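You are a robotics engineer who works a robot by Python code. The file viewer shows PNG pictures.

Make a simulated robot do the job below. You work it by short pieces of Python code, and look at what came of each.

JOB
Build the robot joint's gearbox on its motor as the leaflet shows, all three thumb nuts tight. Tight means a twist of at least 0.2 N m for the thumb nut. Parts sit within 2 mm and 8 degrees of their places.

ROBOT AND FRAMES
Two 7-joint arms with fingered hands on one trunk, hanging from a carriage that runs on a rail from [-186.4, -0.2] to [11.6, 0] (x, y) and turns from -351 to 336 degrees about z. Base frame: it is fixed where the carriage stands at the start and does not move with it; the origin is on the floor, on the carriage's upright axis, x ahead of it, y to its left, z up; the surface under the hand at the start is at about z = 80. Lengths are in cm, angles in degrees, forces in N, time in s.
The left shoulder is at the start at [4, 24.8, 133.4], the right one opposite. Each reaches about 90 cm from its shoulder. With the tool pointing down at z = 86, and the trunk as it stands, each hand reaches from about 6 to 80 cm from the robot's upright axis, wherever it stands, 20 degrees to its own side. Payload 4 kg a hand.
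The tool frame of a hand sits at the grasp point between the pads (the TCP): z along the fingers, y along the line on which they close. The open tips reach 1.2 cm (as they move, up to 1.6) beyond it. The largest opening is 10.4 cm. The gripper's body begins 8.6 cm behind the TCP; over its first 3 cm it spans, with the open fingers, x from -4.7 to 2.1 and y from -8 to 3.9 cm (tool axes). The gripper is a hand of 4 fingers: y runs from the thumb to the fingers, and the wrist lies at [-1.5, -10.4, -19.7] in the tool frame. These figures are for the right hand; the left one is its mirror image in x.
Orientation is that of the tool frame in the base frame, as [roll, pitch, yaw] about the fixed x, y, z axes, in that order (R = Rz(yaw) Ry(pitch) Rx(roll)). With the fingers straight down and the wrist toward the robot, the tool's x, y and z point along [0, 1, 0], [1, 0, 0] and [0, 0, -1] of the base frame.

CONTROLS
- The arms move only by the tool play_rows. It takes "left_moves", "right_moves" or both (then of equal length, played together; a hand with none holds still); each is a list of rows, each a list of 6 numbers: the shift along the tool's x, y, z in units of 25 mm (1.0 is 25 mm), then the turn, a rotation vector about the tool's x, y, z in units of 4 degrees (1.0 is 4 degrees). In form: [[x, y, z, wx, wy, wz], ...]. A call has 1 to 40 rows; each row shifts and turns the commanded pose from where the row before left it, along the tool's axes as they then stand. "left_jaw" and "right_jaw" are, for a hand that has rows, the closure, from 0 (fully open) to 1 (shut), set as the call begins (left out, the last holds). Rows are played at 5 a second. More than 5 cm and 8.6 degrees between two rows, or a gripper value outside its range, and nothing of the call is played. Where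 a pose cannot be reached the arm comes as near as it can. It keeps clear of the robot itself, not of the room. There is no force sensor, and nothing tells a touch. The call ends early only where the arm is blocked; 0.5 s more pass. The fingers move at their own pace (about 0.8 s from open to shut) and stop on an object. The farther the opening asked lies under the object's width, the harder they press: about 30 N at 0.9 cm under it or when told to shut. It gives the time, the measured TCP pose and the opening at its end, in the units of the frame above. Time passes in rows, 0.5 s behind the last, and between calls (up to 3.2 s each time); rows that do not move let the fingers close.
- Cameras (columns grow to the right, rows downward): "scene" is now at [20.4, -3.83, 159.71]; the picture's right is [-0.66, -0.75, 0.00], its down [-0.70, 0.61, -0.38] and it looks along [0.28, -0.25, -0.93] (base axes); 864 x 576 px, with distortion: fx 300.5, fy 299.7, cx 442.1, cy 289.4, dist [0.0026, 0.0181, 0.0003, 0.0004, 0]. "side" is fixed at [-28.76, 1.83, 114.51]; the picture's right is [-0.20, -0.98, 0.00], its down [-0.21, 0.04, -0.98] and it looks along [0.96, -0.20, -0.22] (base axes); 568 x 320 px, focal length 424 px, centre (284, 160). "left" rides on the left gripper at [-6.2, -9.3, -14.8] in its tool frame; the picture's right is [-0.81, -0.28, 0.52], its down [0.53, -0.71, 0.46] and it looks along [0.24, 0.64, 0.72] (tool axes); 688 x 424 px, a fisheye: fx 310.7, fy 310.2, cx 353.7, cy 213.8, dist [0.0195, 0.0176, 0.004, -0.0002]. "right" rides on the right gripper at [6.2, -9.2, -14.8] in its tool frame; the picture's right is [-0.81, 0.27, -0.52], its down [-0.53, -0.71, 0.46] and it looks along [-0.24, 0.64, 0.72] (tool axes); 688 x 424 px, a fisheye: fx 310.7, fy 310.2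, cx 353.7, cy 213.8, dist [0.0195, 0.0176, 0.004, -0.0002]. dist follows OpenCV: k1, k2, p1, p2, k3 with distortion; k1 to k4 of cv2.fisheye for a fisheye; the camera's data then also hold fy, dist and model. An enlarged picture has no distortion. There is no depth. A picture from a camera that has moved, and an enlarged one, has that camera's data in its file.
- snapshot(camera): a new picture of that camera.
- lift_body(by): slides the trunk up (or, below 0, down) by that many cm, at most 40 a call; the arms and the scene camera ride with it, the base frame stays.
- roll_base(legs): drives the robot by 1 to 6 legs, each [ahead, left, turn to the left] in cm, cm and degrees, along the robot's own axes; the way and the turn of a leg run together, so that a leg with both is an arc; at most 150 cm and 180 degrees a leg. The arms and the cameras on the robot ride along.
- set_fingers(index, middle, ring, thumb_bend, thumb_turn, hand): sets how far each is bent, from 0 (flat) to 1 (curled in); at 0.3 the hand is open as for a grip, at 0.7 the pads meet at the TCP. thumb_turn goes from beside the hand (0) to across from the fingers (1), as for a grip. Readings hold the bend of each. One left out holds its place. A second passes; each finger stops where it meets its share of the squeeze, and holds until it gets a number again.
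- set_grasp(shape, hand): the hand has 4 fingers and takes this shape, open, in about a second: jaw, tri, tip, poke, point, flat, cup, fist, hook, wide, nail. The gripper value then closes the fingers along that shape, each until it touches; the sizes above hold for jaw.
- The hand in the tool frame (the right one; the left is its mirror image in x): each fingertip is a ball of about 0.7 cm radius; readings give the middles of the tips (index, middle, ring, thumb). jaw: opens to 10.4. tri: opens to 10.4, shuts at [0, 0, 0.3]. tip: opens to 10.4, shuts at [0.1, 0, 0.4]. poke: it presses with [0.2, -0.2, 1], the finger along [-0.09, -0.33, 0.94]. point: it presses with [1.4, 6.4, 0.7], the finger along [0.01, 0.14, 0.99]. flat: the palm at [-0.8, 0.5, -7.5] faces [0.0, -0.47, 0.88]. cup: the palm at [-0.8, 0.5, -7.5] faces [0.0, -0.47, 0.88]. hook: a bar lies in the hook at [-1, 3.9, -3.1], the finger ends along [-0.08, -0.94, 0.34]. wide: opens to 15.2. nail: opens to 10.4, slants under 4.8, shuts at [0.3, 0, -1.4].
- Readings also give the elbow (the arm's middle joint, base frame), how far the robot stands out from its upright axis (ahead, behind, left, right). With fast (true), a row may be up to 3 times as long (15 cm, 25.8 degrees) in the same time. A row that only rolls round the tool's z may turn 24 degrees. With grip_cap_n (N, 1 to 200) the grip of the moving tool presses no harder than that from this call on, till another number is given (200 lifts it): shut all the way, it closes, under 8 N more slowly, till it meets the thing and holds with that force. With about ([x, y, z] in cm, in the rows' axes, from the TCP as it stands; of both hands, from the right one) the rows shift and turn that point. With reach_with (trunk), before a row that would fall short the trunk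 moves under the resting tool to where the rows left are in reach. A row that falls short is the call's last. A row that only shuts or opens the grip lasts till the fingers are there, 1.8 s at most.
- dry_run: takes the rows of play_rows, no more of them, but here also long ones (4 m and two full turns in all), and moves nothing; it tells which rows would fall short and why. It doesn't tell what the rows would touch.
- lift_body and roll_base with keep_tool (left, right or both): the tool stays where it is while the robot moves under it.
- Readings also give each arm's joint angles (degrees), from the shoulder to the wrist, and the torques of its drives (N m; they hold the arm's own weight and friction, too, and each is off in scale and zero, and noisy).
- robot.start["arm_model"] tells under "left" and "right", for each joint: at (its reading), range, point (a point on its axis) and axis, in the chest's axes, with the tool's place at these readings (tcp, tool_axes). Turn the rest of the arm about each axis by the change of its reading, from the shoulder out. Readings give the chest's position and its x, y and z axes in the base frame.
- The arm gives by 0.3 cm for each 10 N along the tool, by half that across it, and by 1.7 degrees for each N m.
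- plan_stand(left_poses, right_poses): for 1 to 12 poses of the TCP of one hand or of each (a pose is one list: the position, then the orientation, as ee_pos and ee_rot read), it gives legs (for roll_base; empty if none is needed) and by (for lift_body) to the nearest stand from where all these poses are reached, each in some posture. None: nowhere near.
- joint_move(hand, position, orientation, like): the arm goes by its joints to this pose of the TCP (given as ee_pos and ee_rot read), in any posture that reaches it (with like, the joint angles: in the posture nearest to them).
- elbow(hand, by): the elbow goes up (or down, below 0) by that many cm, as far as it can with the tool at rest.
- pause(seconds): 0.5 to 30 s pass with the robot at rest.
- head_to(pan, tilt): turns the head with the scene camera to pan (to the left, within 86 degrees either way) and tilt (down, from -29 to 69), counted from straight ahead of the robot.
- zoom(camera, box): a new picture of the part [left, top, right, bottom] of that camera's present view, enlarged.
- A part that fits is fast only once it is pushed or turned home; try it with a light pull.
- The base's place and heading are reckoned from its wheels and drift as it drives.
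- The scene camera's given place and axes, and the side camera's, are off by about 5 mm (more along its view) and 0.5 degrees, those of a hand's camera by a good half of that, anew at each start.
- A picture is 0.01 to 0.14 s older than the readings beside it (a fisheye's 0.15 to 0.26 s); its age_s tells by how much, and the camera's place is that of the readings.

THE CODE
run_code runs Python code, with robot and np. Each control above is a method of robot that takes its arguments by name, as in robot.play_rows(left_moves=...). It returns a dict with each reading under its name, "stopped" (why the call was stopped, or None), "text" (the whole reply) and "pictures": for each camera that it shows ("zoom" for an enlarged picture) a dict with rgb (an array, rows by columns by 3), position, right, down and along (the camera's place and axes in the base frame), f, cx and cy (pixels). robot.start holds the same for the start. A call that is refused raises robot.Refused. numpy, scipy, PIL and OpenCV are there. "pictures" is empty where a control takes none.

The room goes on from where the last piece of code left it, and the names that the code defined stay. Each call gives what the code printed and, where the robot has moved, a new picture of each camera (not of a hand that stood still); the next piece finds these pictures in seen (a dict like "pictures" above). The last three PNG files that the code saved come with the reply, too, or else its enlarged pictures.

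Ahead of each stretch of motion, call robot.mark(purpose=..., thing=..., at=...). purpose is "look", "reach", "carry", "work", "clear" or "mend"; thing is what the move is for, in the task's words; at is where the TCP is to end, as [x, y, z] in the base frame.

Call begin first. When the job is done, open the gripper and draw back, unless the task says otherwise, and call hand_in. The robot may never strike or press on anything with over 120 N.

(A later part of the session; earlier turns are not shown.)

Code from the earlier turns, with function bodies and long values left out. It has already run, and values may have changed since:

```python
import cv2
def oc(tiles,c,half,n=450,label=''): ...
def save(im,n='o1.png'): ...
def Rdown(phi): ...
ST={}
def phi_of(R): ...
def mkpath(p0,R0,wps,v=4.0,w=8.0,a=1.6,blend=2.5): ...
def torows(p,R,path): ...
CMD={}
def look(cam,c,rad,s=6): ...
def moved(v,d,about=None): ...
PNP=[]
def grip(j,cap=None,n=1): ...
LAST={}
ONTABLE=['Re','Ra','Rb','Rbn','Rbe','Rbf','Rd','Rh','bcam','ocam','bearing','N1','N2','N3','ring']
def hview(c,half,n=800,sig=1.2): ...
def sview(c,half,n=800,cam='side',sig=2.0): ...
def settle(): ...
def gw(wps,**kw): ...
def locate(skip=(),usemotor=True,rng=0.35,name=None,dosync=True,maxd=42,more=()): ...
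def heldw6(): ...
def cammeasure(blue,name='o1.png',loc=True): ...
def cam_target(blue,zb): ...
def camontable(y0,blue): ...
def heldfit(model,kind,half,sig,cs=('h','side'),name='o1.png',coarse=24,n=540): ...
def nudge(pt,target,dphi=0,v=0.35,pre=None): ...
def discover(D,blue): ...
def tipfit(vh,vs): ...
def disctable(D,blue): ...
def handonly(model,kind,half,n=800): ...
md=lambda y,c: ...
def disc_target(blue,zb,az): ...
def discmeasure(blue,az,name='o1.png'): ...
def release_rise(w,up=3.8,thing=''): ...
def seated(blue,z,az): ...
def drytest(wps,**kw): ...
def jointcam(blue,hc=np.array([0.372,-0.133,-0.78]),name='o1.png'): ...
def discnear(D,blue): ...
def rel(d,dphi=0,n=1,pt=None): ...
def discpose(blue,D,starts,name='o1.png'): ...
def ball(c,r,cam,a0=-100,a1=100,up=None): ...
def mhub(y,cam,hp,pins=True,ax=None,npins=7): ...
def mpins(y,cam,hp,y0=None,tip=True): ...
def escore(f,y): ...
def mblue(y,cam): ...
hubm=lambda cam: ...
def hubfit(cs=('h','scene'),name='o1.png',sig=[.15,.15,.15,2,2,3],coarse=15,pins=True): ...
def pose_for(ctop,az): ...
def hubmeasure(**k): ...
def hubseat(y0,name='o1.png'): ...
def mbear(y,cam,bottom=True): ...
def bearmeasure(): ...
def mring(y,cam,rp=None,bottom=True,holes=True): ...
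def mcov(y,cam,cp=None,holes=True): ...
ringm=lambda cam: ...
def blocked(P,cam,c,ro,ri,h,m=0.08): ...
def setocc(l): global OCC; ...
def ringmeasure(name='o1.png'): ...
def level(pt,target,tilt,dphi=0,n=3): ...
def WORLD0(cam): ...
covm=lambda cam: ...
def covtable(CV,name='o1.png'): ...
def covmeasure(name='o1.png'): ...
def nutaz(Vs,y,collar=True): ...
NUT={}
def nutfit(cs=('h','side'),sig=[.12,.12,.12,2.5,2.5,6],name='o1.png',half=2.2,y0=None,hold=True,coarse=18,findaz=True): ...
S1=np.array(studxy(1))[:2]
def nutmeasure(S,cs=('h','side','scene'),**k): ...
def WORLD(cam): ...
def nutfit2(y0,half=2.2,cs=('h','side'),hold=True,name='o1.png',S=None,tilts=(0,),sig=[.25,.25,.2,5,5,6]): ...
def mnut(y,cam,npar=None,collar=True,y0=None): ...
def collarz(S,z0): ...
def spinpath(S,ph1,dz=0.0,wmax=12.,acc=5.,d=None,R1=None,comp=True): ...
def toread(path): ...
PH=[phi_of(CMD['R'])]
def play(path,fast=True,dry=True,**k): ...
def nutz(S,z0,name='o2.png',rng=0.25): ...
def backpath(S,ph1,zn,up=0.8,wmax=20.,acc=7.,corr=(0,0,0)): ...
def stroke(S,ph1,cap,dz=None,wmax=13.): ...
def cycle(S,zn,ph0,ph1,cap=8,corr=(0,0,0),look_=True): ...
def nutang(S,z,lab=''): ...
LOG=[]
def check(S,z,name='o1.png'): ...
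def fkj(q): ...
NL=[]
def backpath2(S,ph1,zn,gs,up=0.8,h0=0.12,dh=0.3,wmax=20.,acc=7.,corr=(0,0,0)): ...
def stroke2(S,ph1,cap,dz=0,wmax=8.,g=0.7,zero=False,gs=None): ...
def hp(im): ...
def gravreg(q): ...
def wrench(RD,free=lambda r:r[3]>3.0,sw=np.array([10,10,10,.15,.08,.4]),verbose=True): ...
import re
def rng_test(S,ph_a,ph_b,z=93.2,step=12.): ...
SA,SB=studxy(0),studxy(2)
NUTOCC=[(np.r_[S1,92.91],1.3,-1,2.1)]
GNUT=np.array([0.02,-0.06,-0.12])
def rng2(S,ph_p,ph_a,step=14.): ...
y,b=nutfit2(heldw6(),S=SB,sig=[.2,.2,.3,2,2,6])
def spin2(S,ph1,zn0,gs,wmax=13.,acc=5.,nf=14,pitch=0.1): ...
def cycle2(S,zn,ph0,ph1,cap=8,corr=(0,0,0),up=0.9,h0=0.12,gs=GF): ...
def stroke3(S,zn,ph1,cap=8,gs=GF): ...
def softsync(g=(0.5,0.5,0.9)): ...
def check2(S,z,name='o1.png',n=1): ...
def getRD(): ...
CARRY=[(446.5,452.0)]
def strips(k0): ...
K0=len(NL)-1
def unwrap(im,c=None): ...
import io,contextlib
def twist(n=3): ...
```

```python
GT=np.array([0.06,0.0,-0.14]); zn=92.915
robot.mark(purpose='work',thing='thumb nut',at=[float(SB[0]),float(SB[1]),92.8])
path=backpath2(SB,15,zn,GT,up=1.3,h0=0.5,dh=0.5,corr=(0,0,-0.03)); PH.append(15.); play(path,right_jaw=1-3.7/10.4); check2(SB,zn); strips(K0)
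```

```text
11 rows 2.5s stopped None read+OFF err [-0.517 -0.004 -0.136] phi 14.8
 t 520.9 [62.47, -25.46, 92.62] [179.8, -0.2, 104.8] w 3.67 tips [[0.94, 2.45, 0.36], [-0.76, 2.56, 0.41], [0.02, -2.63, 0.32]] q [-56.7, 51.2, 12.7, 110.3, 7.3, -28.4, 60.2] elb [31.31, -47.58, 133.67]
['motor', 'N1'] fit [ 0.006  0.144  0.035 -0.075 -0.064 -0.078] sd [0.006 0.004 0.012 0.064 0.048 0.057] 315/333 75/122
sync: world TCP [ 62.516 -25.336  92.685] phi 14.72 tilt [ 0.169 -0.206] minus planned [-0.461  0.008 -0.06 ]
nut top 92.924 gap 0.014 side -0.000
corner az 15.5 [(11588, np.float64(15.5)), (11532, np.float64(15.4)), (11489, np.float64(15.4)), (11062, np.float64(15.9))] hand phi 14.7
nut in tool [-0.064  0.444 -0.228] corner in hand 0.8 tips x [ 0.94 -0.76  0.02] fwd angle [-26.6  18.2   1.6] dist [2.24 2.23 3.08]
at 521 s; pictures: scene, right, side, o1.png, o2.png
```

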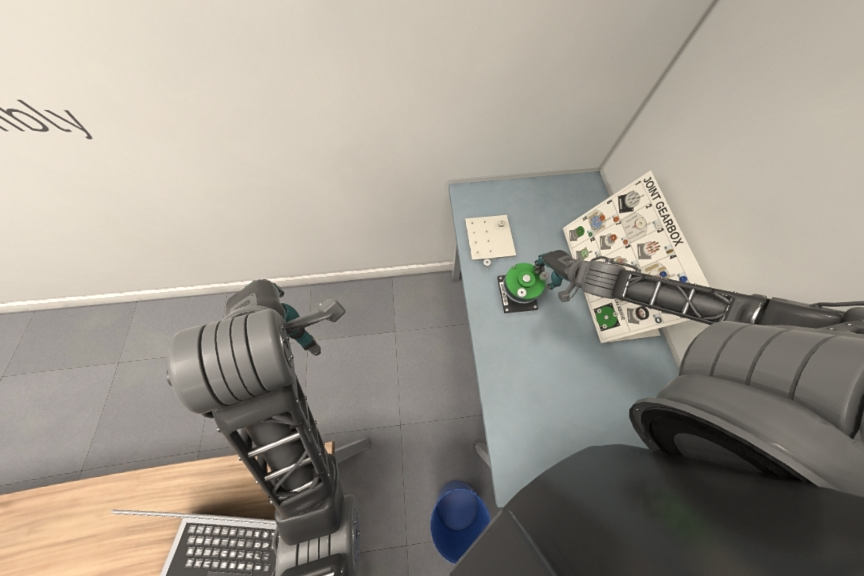

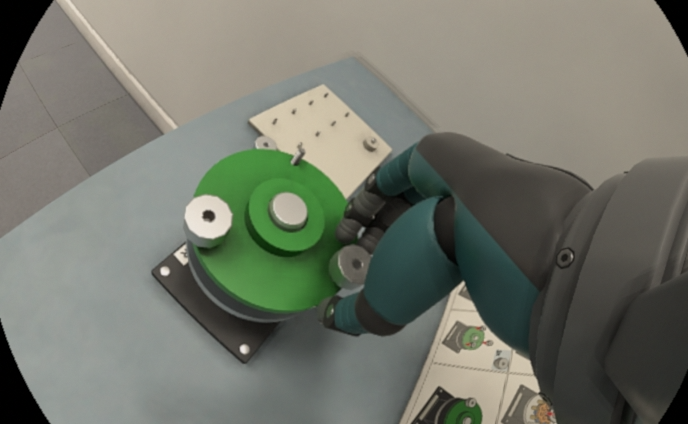

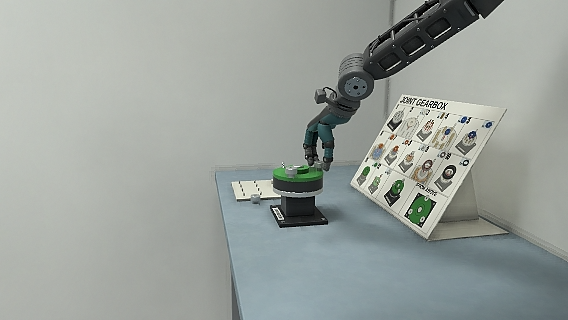

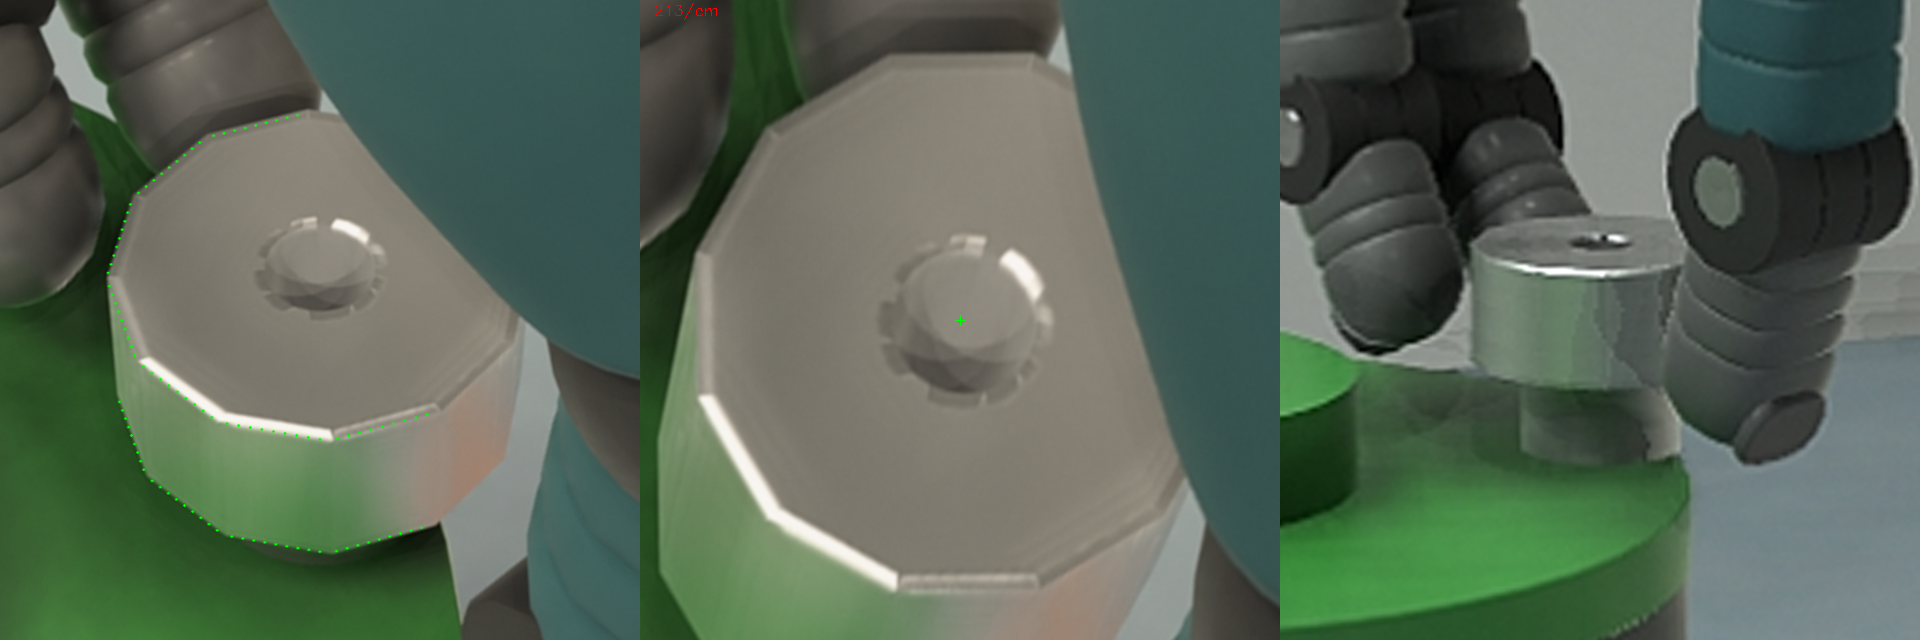

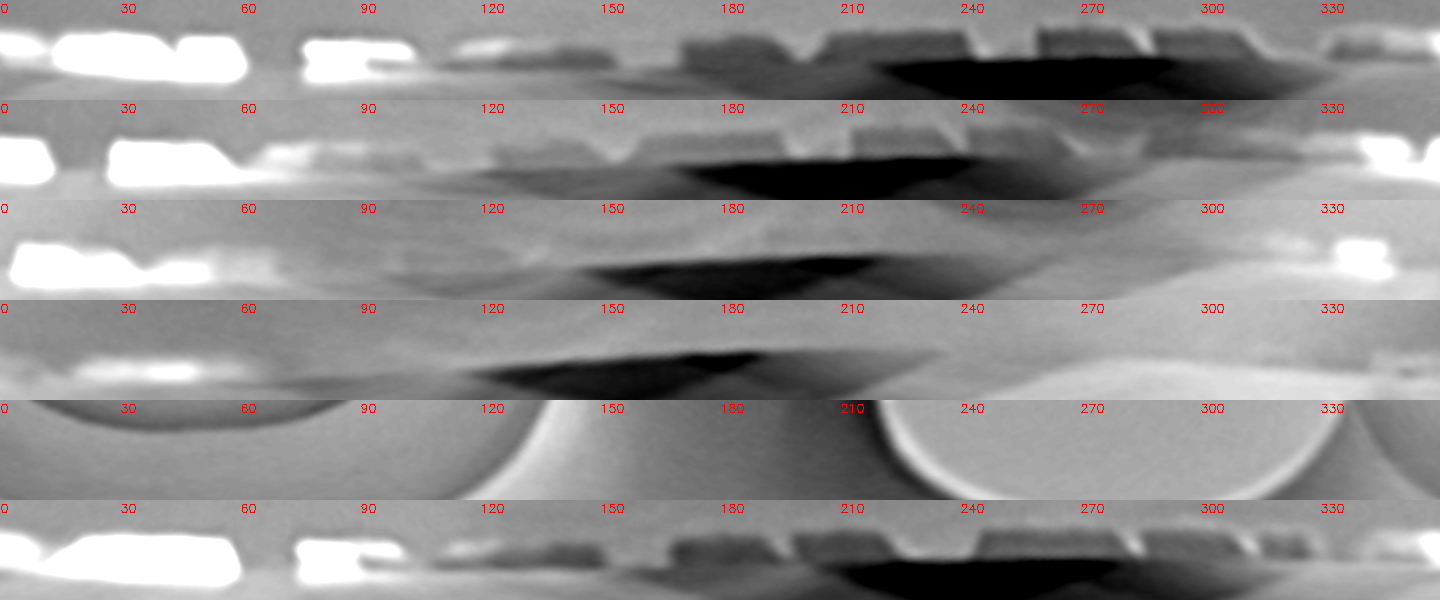

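```python
pw,Rw=PNP[-1]['world']; CMD['p']=pw.copy(); CMD['R']=Rw.copy(); PH[:]=[phi_of(Rw)]
d=0.85*(np.r_[SB,92.915]-Rw@GT-pw); rel(d,0,2); setocc(NUTOCC+[(np.r_[SB,zn],1.3,-1,2.1)]); locate(); e=CMD['R'].T@(np.r_[SB,zn]-CMD['p']); print('nut in tool',e); NL[-1]['e']=e; PH[:]=[phi_of(CMD['R'])]
if np.linalg.norm((e-GT)[:2])<0.2:
    stroke2(SB,PH[0]-30,26,zero=True); check2(SB,92.905,n=2); strips(K0+5); x=twist()
```

```text
['motor', 'N1'] fit [-0.059  0.123 -0.064 -0.088 -0.072 -0.087] sd [0.006 0.004 0.012 0.064 0.049 0.057] 310/330 78/122
sync: world TCP [ 62.961 -25.397  92.776] phi 14.71 tilt [ 0.156 -0.214] minus planned [ 0.053 -0.054  0.014]
nut in tool [ 0.107  0.029 -0.139]
6 rows 2.6s stopped None read+OFF err [0.096 0.298 0.154] phi -15.0
 t 525.2 [63.16, -25.13, 92.94] [-180.0, 0.1, 75.0] w 1.54 tips [[0.89, 1.18, 0.29], [-0.81, 1.74, 0.46], [0.29, -1.39, 0.13]] q [-44.7, 35.0, 12.0, 113.4, -2.1, -53.9, 72.0] elb [26.52, -43.4, 126.1]
['motor', 'N1'] fit [-0.086  0.064  0.039 -0.109 -0.005  0.047] sd [0.005 0.004 0.012 0.061 0.045 0.051] 276/314 114/122
sync: world TCP [ 62.984 -24.976  92.749] phi -14.75 tilt [-0.013 -0.03 ] minus planned [ 0.05   0.379 -0.027]
nut top 92.914 gap 0.004 side -0.001
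corner az 8.7 [(7079, np.float64(8.7)), (6911, np.float64(9.6)), (6695, np.float64(3.0)), (6594, np.float64(14.0))] hand phi -14.8
nut in tool [-0.306  0.057 -0.156] corner in hand 23.5 tips x [ 0.88 -0.89  0.21] fwd angle [-45.3  19.9  19.7] dist [1.67 1.72 1.53]
515.5 2 F [-7.3  3.  -2.7] T [ 0.01 -0.02  0.24] sd Tz 0.06
517.4 3 F [-15.5  -0.1  -6.7] T [ 0.01 -0.01  0.08] sd Tz 0.05
525.2 3 F [-5.   1.2 -2.4] T [-0.04 -0.04  0.23] sd Tz 0.05
at 526 s; pictures: scene, right, side, o1.png, o2.png
```

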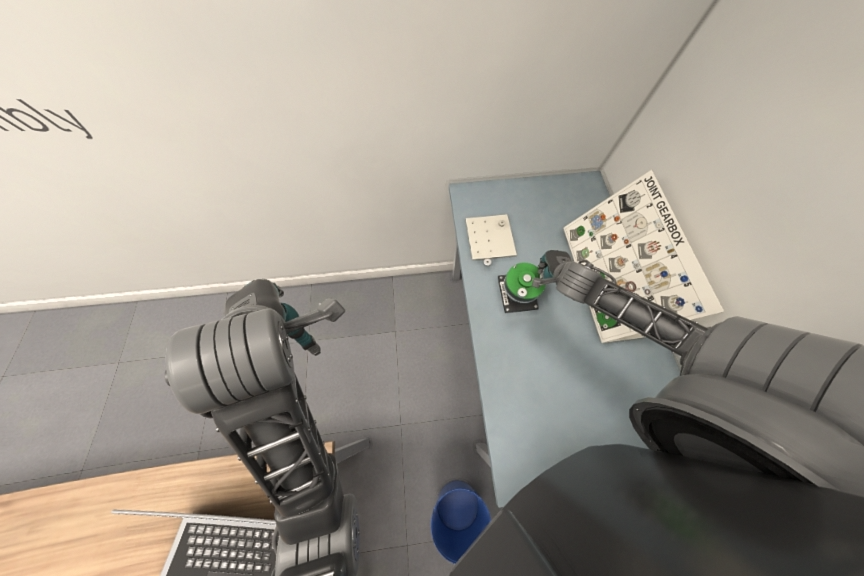

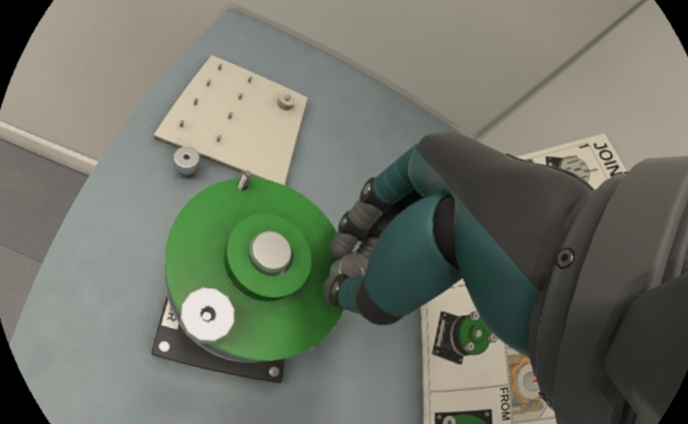

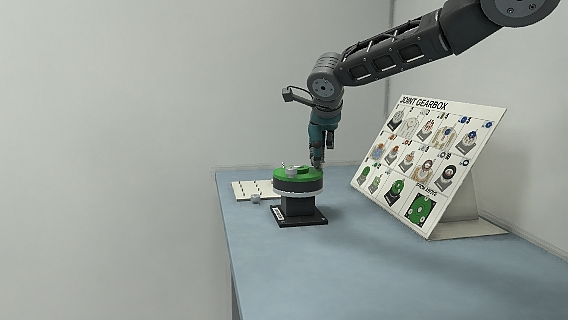

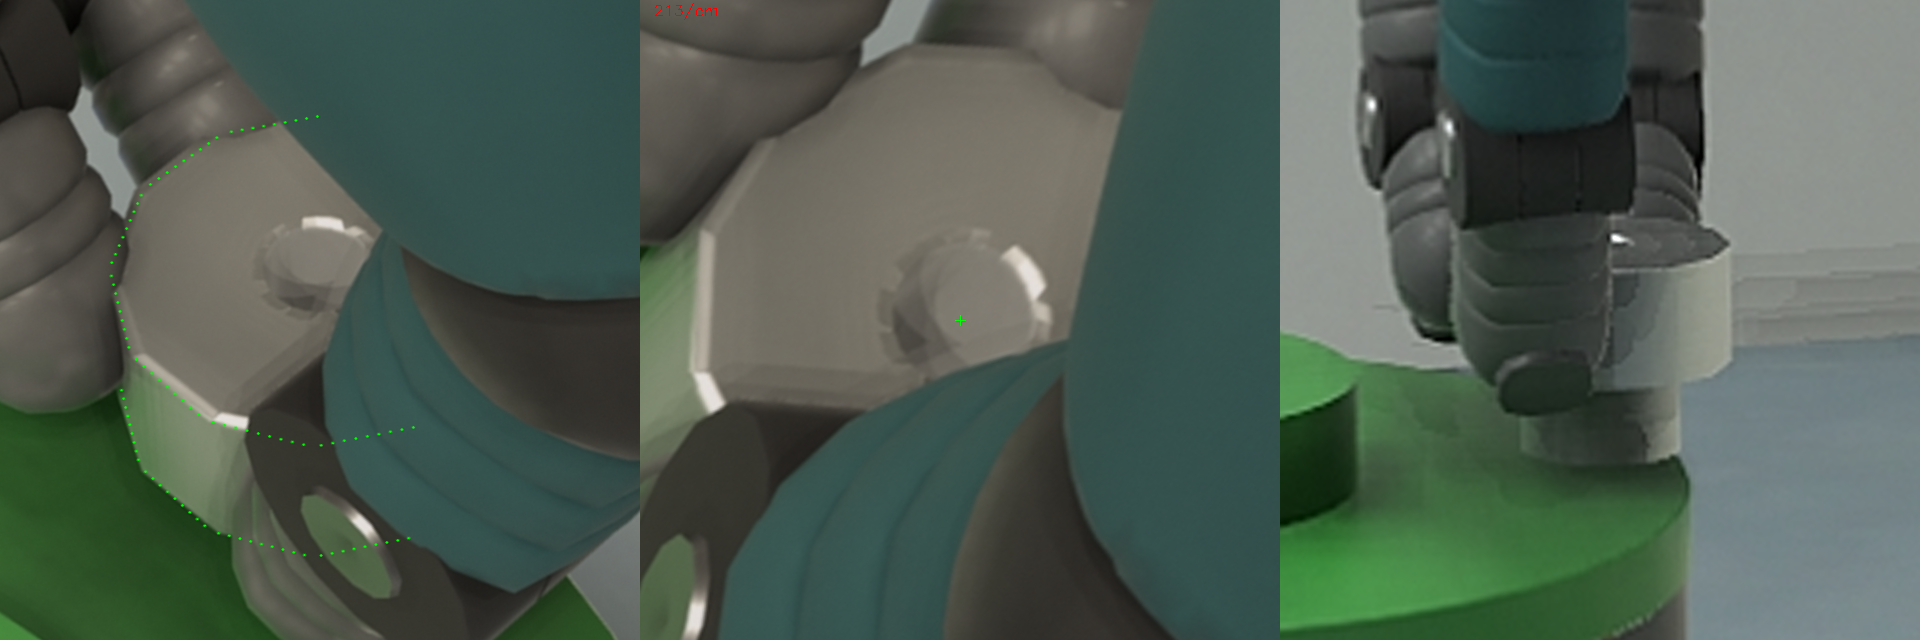

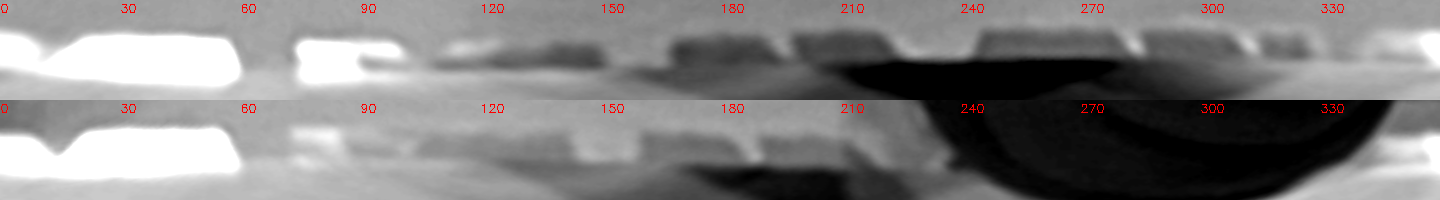

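```python
print([(l['clock'],l['right_joint torques'][4:]) for l in LOG[-5:] if isinstance(l,dict)])
stroke2(SB,PH[0]-22,27,g=0.9,gs=np.array([0.0,0.03,-0.14])); check2(SB,92.905,n=2); strips(K0+5); x=twist()
```

```text
[(522.1, [-0.02, 0.47, -0.02]), (522.6, [-0.12, 0.38, 0.0]), (525.2, [-1.12, -0.75, 0.0]), (525.7, [-1.08, -0.8, 0.03]), (526.2, [-1.11, -0.92, 0.05])]
4 rows 1.2s stopped None read+OFF err [0.232 0.312 0.017] phi -36.5
 t 527.4 [63.31, -25.18, 92.78] [180.0, -0.4, 53.5] w 1.65 tips [[0.86, 1.15, 0.32], [-1.15, 1.81, 0.43], [0.02, -1.43, 0.26]] q [-36.3, 25.7, 11.6, 112.6, -9.3, -69.8, 81.9] elb [25.06, -38.33, 121.77]
['motor', 'N1'] fit [-0.228  0.218 -0.051 -0.212 -0.058  0.116] sd [0.005 0.004 0.011 0.057 0.048 0.05 ] 256/297 110/122
sync: world TCP [ 63.082 -24.962  92.729] phi -36.38 tilt [ 0.11  -0.295] minus planned [ 0.224  0.447 -0.023]
nut top 92.908 gap -0.002 side -0.000
corner az 24.5 [(7682, np.float64(24.5)), (7590, np.float64(24.9)), (7582, np.float64(24.4)), (7157, np.float64(16.2))] hand phi -36.4
nut in tool [-0.332  0.096 -0.178] corner in hand 0.9 tips x [ 0.86 -1.15  0.02] fwd angle [-48.5  25.5  13. ] dist [1.59 1.9  1.57]
517.4 3 F [-15.5  -0.   -6.6] T [ 0.01 -0.01  0.08] sd Tz 0.05
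525.2 3 F [-5.   1.2 -2.4] T [-0.04 -0.04  0.23] sd Tz 0.05
527.4 3 F [-10.9   1.4  -3.6] T [ 0.04 -0.03  0.29] sd Tz 0.05
at 528 s; pictures: scene, right, side, o1.png, o2.png
```

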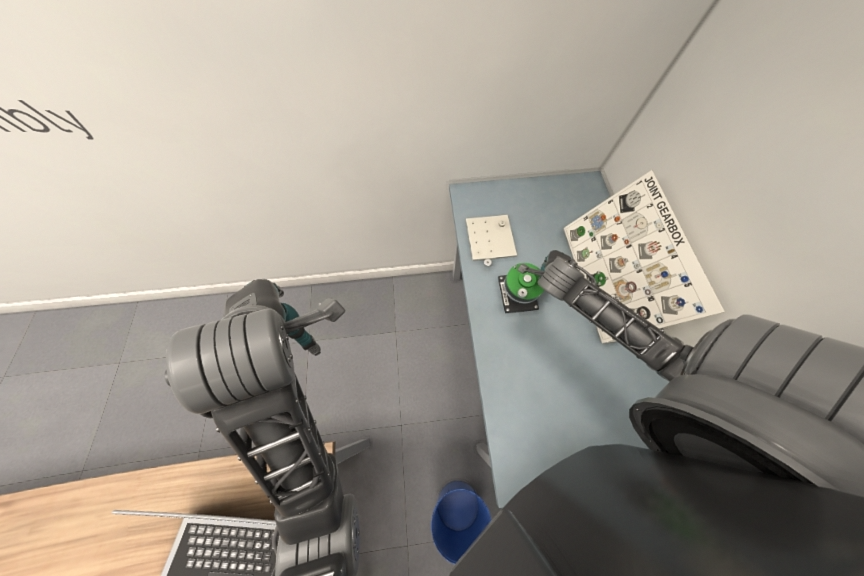

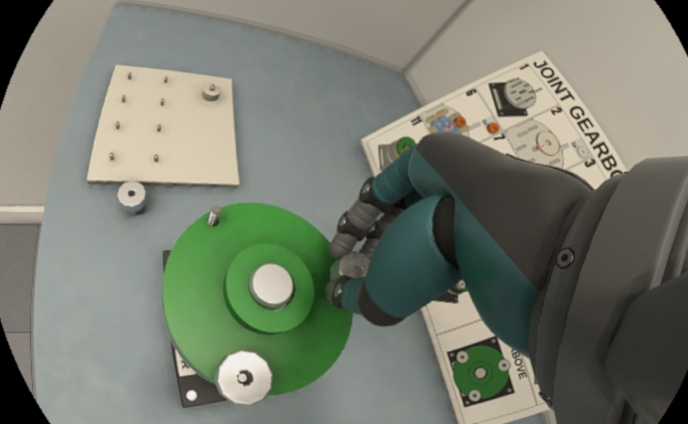

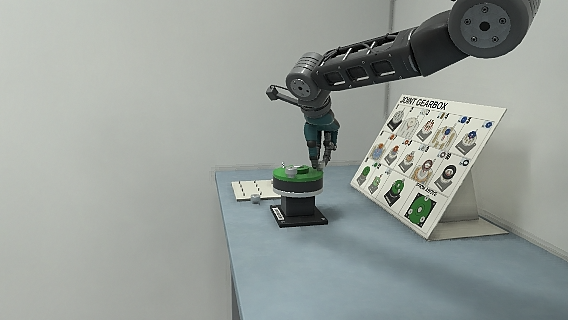

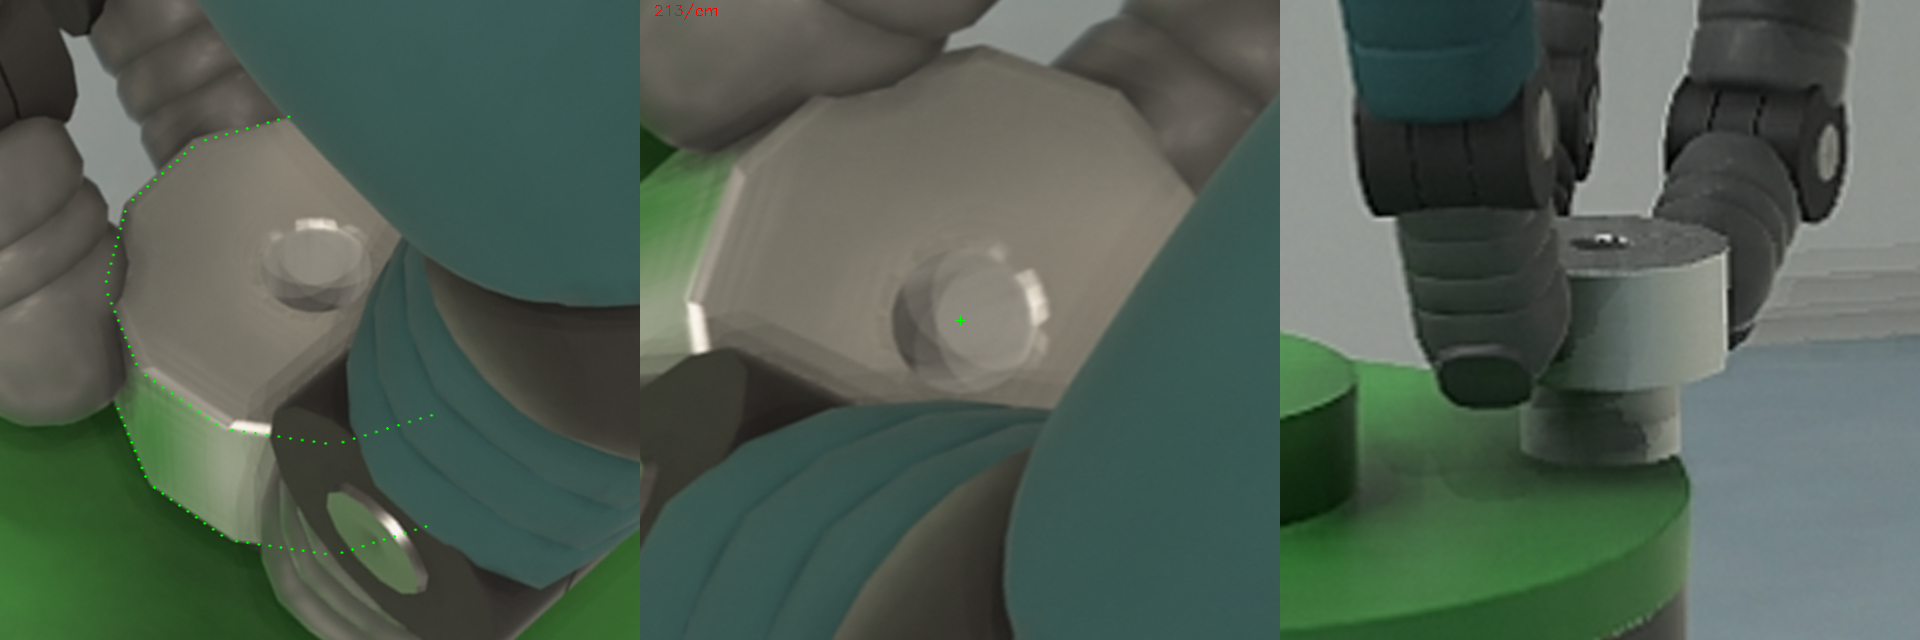

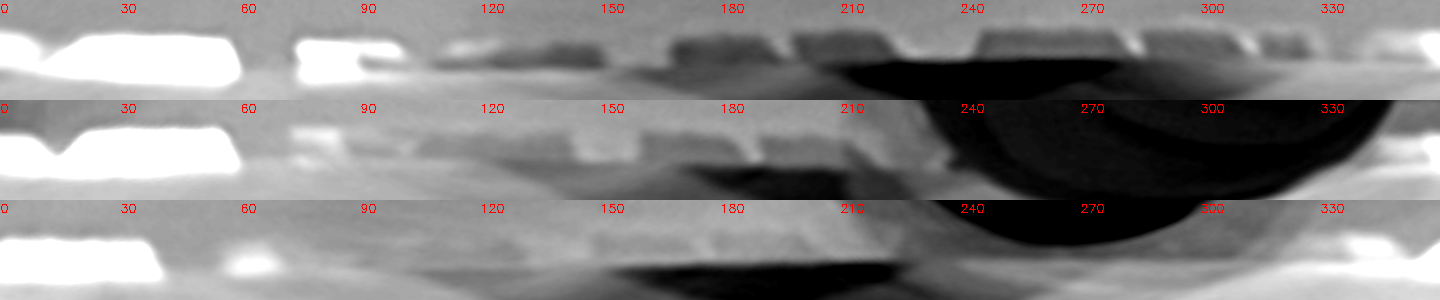

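```python
c=np.r_[NUT['N1'][:2],80.5]; tiles=[moved(t,LAST['x'],LAST['p']) for t in look('right',c-LAST['x'][:3],7)]
save(oc(tiles,c,7,700,'N1 z80.5; up=+x left=+y'),'o1.png')
def wps_N1(ph):
    p=CMD['p'].copy(); tgt=NUT['N1'][:3]-Rdown(ph)@GNUT; ph0=phi_of(CMD['R'])
    return [(p+[0,0,0.3],None,0.15,0.1),(np.r_[p[:2],95.8],ph0,1.6,1.2),(np.r_[tgt[:2]+[0.5,0.5],95.5],ph,4,3),(tgt+[0,0,2.2],ph,3),(tgt,ph,1)]
for ph in (70,80,95,-60,-85): print(ph,end=' '); drytest(wps_N1(ph))
```

```text
70 21 every row is in reach

80 23 every row is in reach

95 25 every row is in reach

-60 13 every row is in reach

-85 14 every row is in reach
at 528 s; pictures: scene, side, o1.png
```

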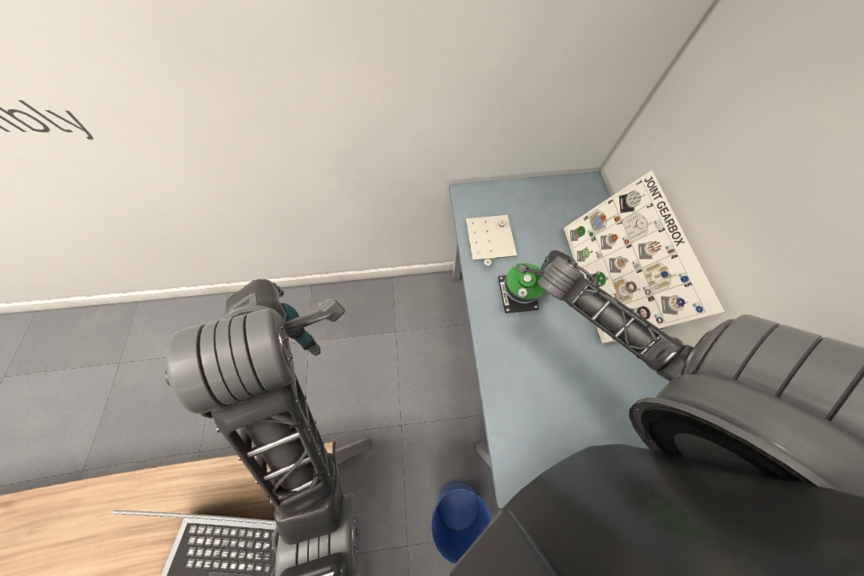

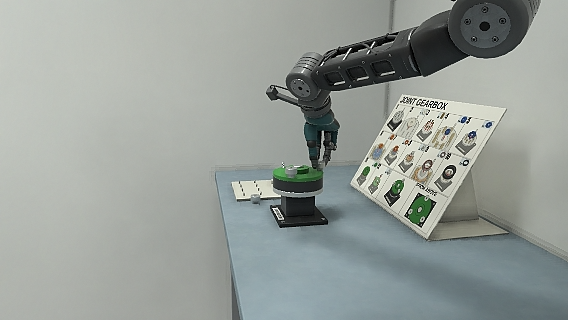

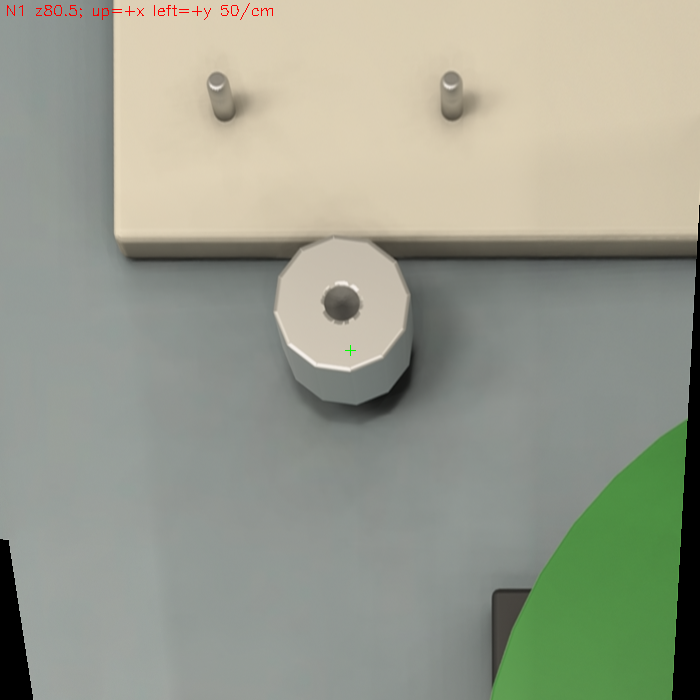

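```python
ph=86.; tgt=NUT['N1'][:3]-Rdown(ph)@GNUT
robot.mark(purpose='reach',thing='thumb nut',at=list(map(float,tgt+[0,0,2.2])))
p=CMD['p'].copy(); ph0=phi_of(CMD['R'])
wps=[(p+[0,0,0.3],None,0.15,0.1),(np.r_[p[:2],95.8],ph0,1.6,1.2),(np.r_[tgt[:2]+[0.5,0.5],95.5],ph,4,2),(tgt+[0,0,2.2],ph,3)]
gw(wps,jaw=1-3.9/10.4,cap=8,w=12); settle()
NUTOCC=[(np.r_[S1,92.91],1.3,-1,2.1),(np.r_[SB,92.91],1.3,-1,2.1)]; setocc(NUTOCC); locate(name='o2.png')
y,b=nutfit2(NUT['N1'],hold=False,sig=[.15,.15,.05,.3,.3,6]); print(y, 'rel',CMD['R'].T@(y[:3]-CMD['p']),ST['chest position'])
```

```text
Traceback (most recent call last):
  File "code209", line 5, in <module>
    gw(wps,jaw=1-3.9/10.4,cap=8,w=12); settle()
    ~~^^^^^^^^^^^^^^^^^^^^^^^^^^^^^^^
  File "code40", line 8, in gw
    r=go(wps,start=st,**kw)
  File "code36", line 17, in go
    r=upd(robot.play_rows(right_moves=rows[i:i+40],**args))
          ~~~~~~~~~~~~~~~^^^^^^^^^^^^^^^^^^^^^^^^^^^^^^^^^
Refused: row 6 steps farther than a row can; nothing moved
at 528 s; pictures: scene, side
```

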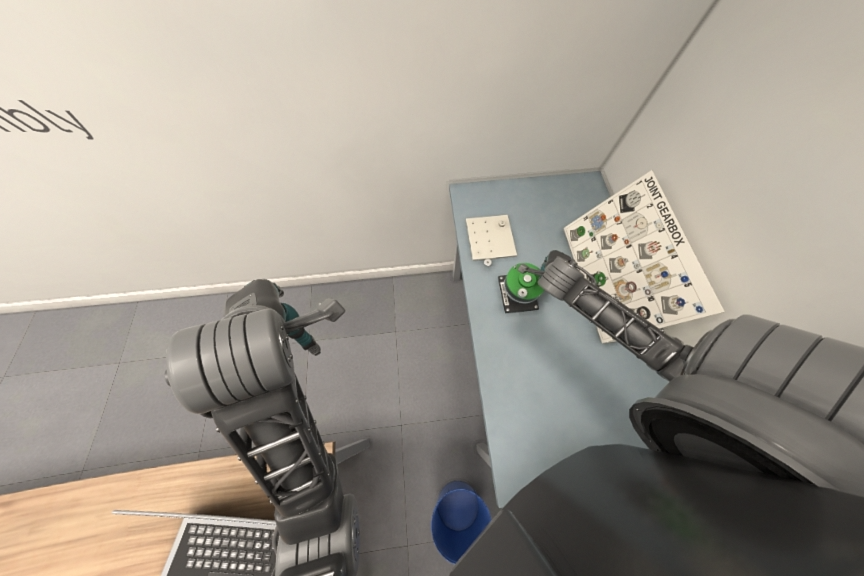

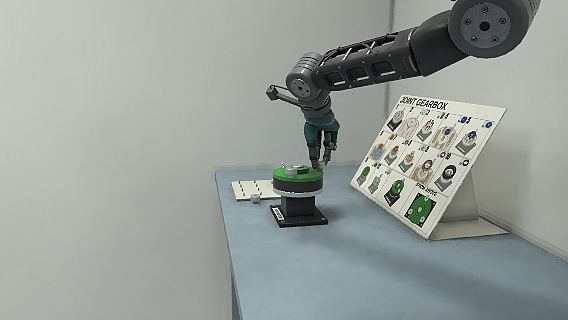

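```python
gw(wps,jaw=1-3.9/10.4,cap=8); settle()
NUTOCC=[(np.r_[S1,92.91],1.3,-1,2.1),(np.r_[SB,92.91],1.3,-1,2.1)]; setocc(NUTOCC); locate(name='o2.png')
y,b=nutfit2(NUT['N1'],hold=False,sig=[.15,.15,.05,.3,.3,6]); print(y, 'rel',CMD['R'].T@(y[:3]-CMD['p']),ST['chest position'])
```

```text
25 rows 5.6s; target [ 74.374 -11.721  84.18 ] read+OFF err [ 0.08  -0.133  0.139]
 t 534.0 [74.36, -12.23, 84.33] [179.9, -0.3, 175.4] w 4.02 tips [[0.76, 2.72, 0.38], [-0.97, 2.58, 0.4], [-0.09, -2.76, 0.27]] q [13.4, 47.3, -33.2, 52.7, 107.2, -46.7, -90.7] elb [48.18, -32.08, 124.83]
['motor', 'N1'] fit [ 0.069  0.354 -0.08   0.101 -0.02   0.084] sd [0.005 0.006 0.007 0.05  0.037 0.044] 139/236 82/122
sync: world TCP [ 74.429 -11.836  84.27 ] phi 85.48 tilt [0.224 0.272] minus planned [ 0.055 -0.114  0.09 ]
[(38860, [74.33, -11.78, 82.1, -0.0, -0.02, 4.35]), (38814, [74.33, -11.78, 82.1, -0.02, -0.01, 3.95]), (36772, [74.34, -11.78, 82.1, 0.04, -0.17, 8.71])]
[ 74.329 -11.78   82.104  -0.002  -0.024   4.349] rel [0.094 0.04  2.166] [11.29, -0.06, 146.89]
at 535 s; pictures: scene, right, side, o2.png, o1.png
```

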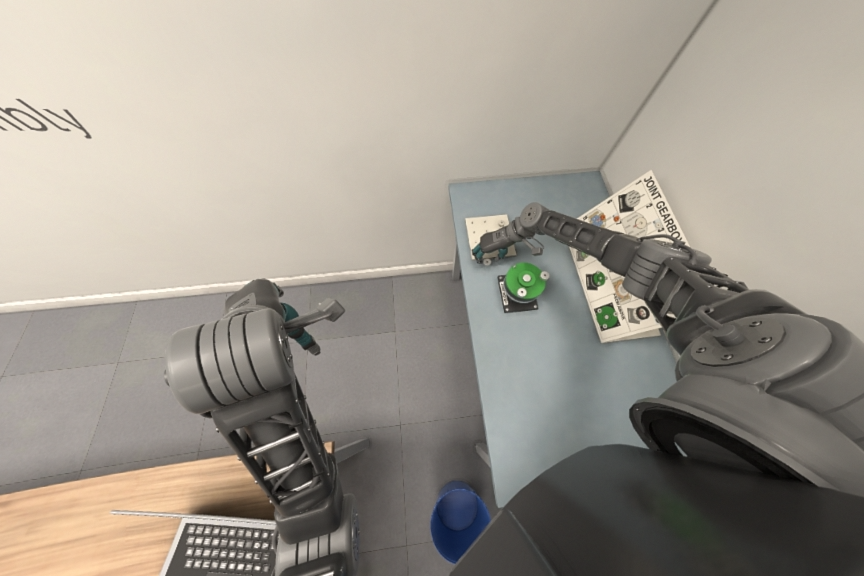

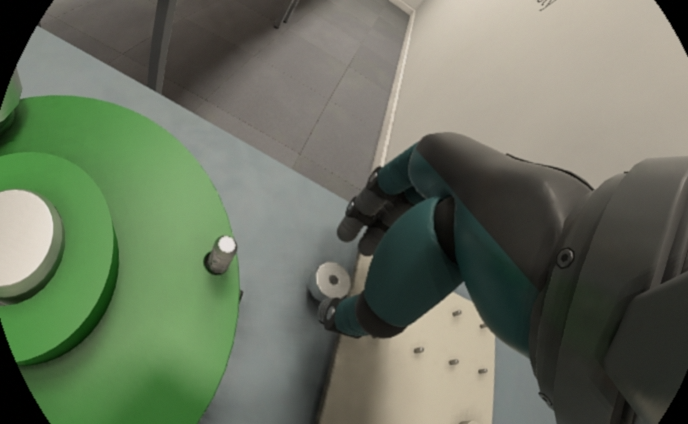

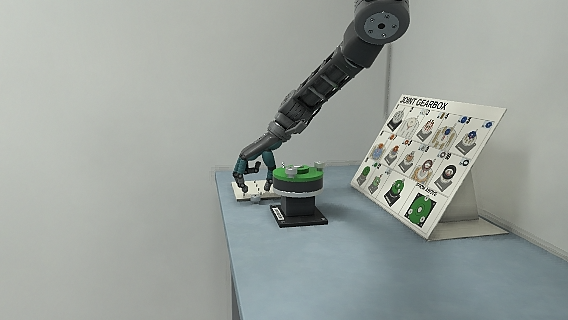

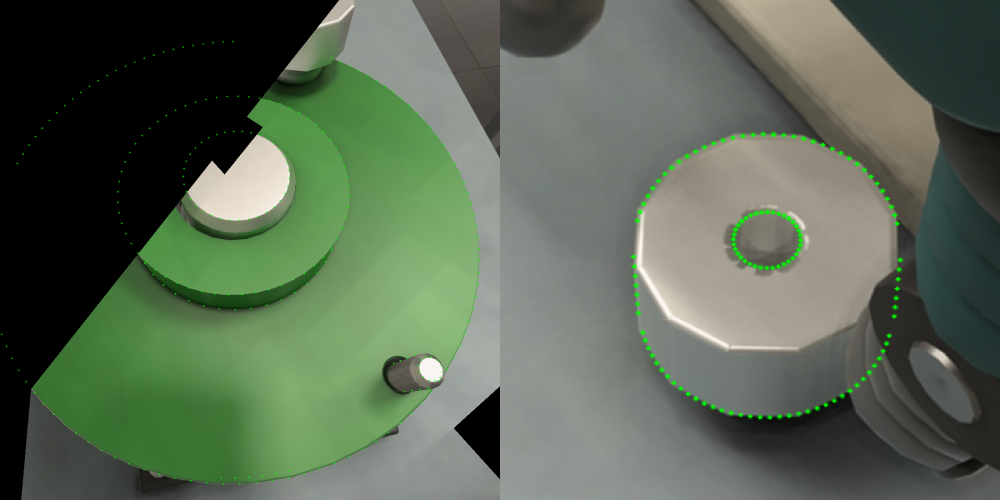

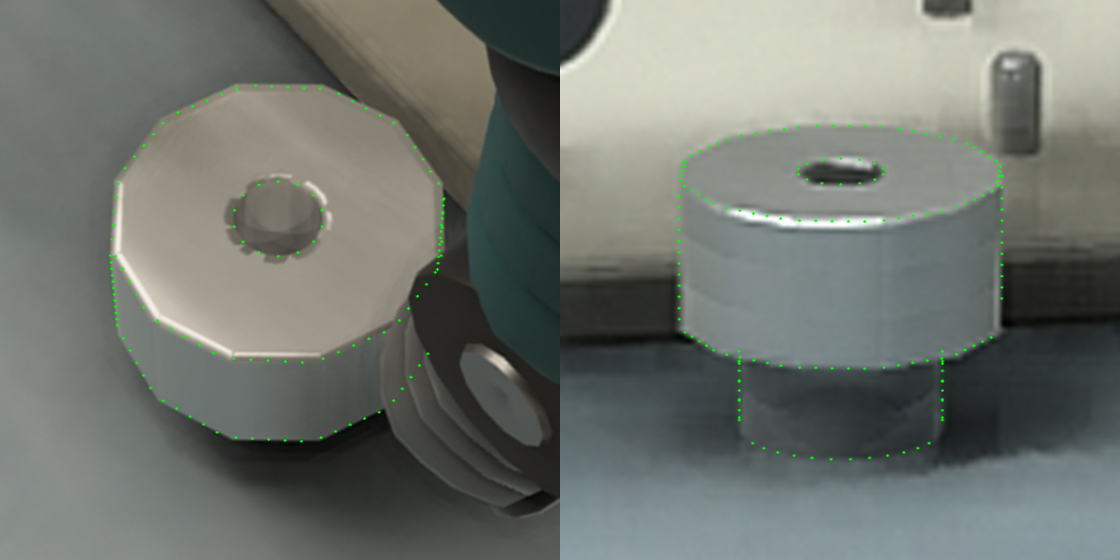

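```python
GNUT=np.array([0.14,-0.08,-0.17]); ph=phi_of(CMD['R']); tgt=np.r_[y[:2],82.105]-Rdown(ph)@GNUT
robot.mark(purpose='reach',thing='thumb nut',at=list(map(float,tgt)))
gw([(tgt,ph,0.8)]); grip(1,8); ONTABLE.remove('N1')
locate(); y2,b=nutfit2(y,sig=[.2,.2,.1,2,2,6])
def rng3(S,ph_p,ph_a,step=14.):
    p,R=CMD['p'].copy(),CMD['R'].copy(); wps=[(p+[0,0,3],None,1),(np.r_[p[:2],95.8],None,4,3),(np.r_[S,95.8],ph_p,3,1),(np.r_[S,93.3],ph_p,2)]
    path=mkpath(p,R,wps,v=8,w=16,a=8); n0=len(path); phs=list(np.arange(ph_p,ph_a,np.sign(ph_a-ph_p)*step))[1:]+[ph_a]
    path+=[(np.r_[S,93.2],Rdown(a)) for a in phs]; d=robot.dry_run(right_moves=torows(p,R,path)); t=d['text'].split('right fingertips')[0]; m=re.search(r'short: row (\d+)',t)
    print(ph_p,'to',ph_a,t[:200].replace('\n',' '),'| first bad phi',(phs[int(m.group(1))-1-n0] if m else None),n0)
rng3(SA,100,260); rng3(SA,100,-240)
```

```text
4 rows 1.3s; target [ 74.475 -11.711  81.935] read+OFF err [-0.022 -0.051 -0.126]
 t 535.8 [74.36, -12.14, 81.82] [-179.5, 0.0, 175.9] w 4.02 tips [[0.76, 2.72, 0.38], [-0.97, 2.58, 0.4], [-0.09, -2.76, 0.27]] q [16.2, 42.7, -33.1, 44.8, 106.6, -47.5, -96.0] elb [48.49, -29.67, 123.46]
 t 537.1 [74.46, -12.16, 81.88] [-179.5, 0.0, 175.9] w 2.07 tips [[0.74, 1.51, 0.43], [-0.94, 1.56, 0.42], [0.07, -2.12, 0.32]] q [16.1, 42.7, -33.1, 44.8, 106.6, -47.4, -96.0] elb [48.19, -29.89, 123.57]
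['motor'] fit [-0.002  0.388 -0.052  0.044 -0.156 -0.008] sd [0.02  0.023 0.018 0.084 0.08  0.093] 96/231
sync: world TCP [ 74.458 -11.772  81.828] phi 85.89 tilt [-0.455 -0.12 ] minus planned [-0.017 -0.06  -0.107]
[(34138, [74.32, -11.99, 82.11, 1.96, -0.98, 0.39]), (34101, [74.32, -11.99, 82.11, 1.93, -1.0, 0.19]), (33880, [74.29, -12.0, 82.12, 2.21, -1.03, 7.49])]
in tool [ 0.124 -0.229 -0.283] [ 0.012 -0.043 -0.999] az -85.5
100 to 260 right hand would fall short: row 19, 20, 21 (row 19: joint 7 at its end (1 is at the shoulder); short by 0.1 cm and 9.0 degrees; another posture of the arm reaches the last pose; with reach_with the r | first bad phi 240.0 9
100 to -240 right hand would fall short: row 32, 33, 34 (row 32: joint 7 at its end (1 is at the shoulder); short by 0.0 cm and 4.0 degrees; another posture of the arm reaches the last pose; with reach_with the r | first bad phi -222.0 9
at 537 s; pictures: scene, right, side, o1.png
```

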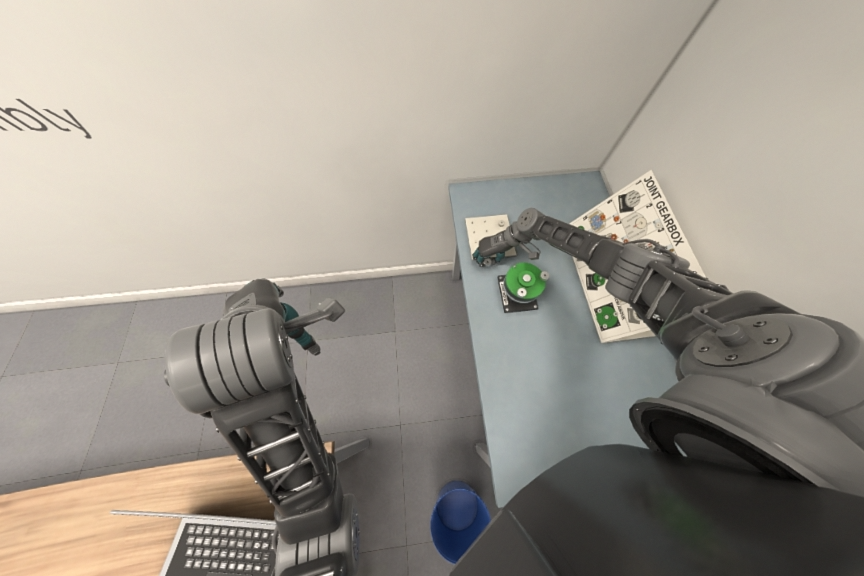

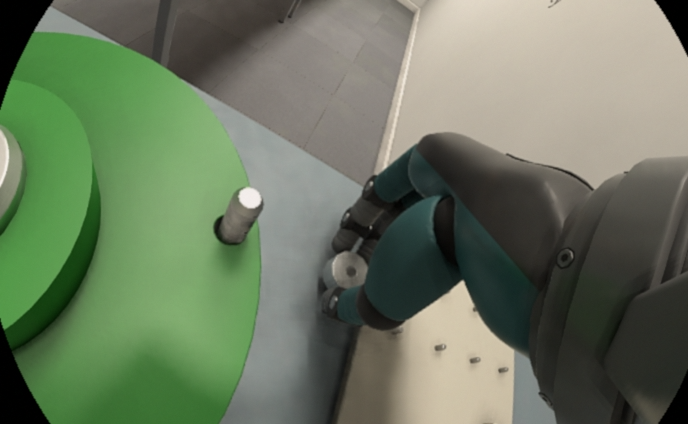

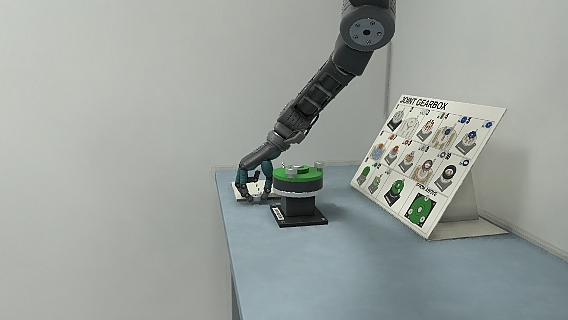

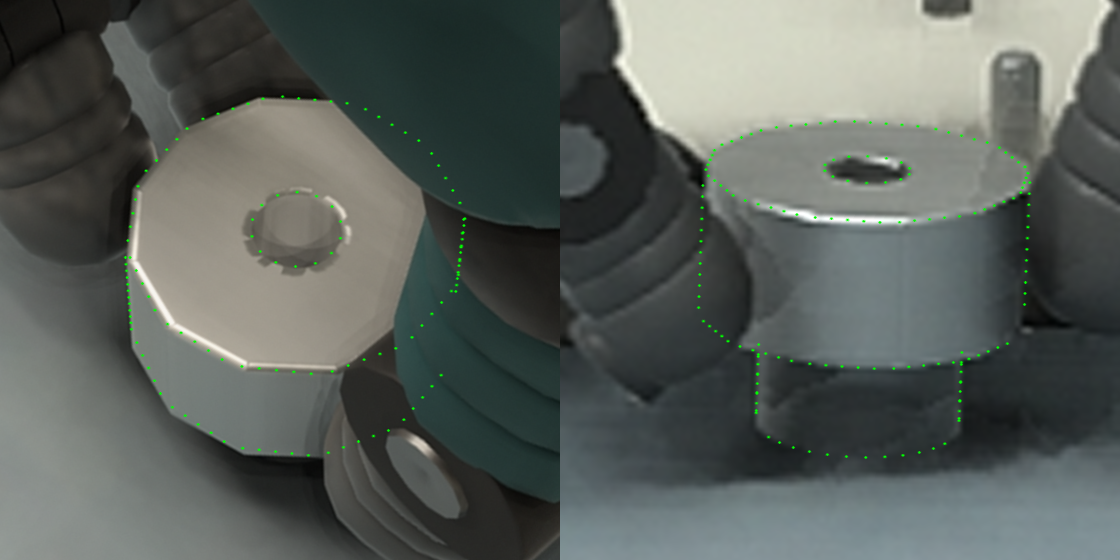

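```python
p=CMD['p'].copy(); ph=100.
robot.mark(purpose='carry',thing='thumb nut',at=[float(SA[0]),float(SA[1]),94.6])
gw([(p+[0,0,1.3],None,0.6)]); 
v=sview(heldw6()[:3]-[0,0,1],3,560); save(np.hstack([v['rgb'],hview(heldw6()[:3]-[0,0,0.9],3,560)['rgb']]),'o1.png'); print(ST['right_joint torques'])
```

```text
3 rows 1.2s; target [ 74.458 -11.772  83.128] read+OFF err [0.105 0.008 0.052]
 t 538.3 [74.47, -12.14, 83.19] [-179.5, 0.2, 175.8] w 1.62 tips [[0.91, 1.16, 0.41], [-0.9, 1.46, 0.38], [0.0, -1.95, 0.29]] q [14.8, 45.0, -33.1, 49.1, 106.1, -47.0, -93.0] elb [47.98, -30.91, 124.38]
[9.04, 10.58, 6.04, 2.02, 0.71, -0.24, -0.06]
at 538 s; pictures: scene, right, side, o1.png
```

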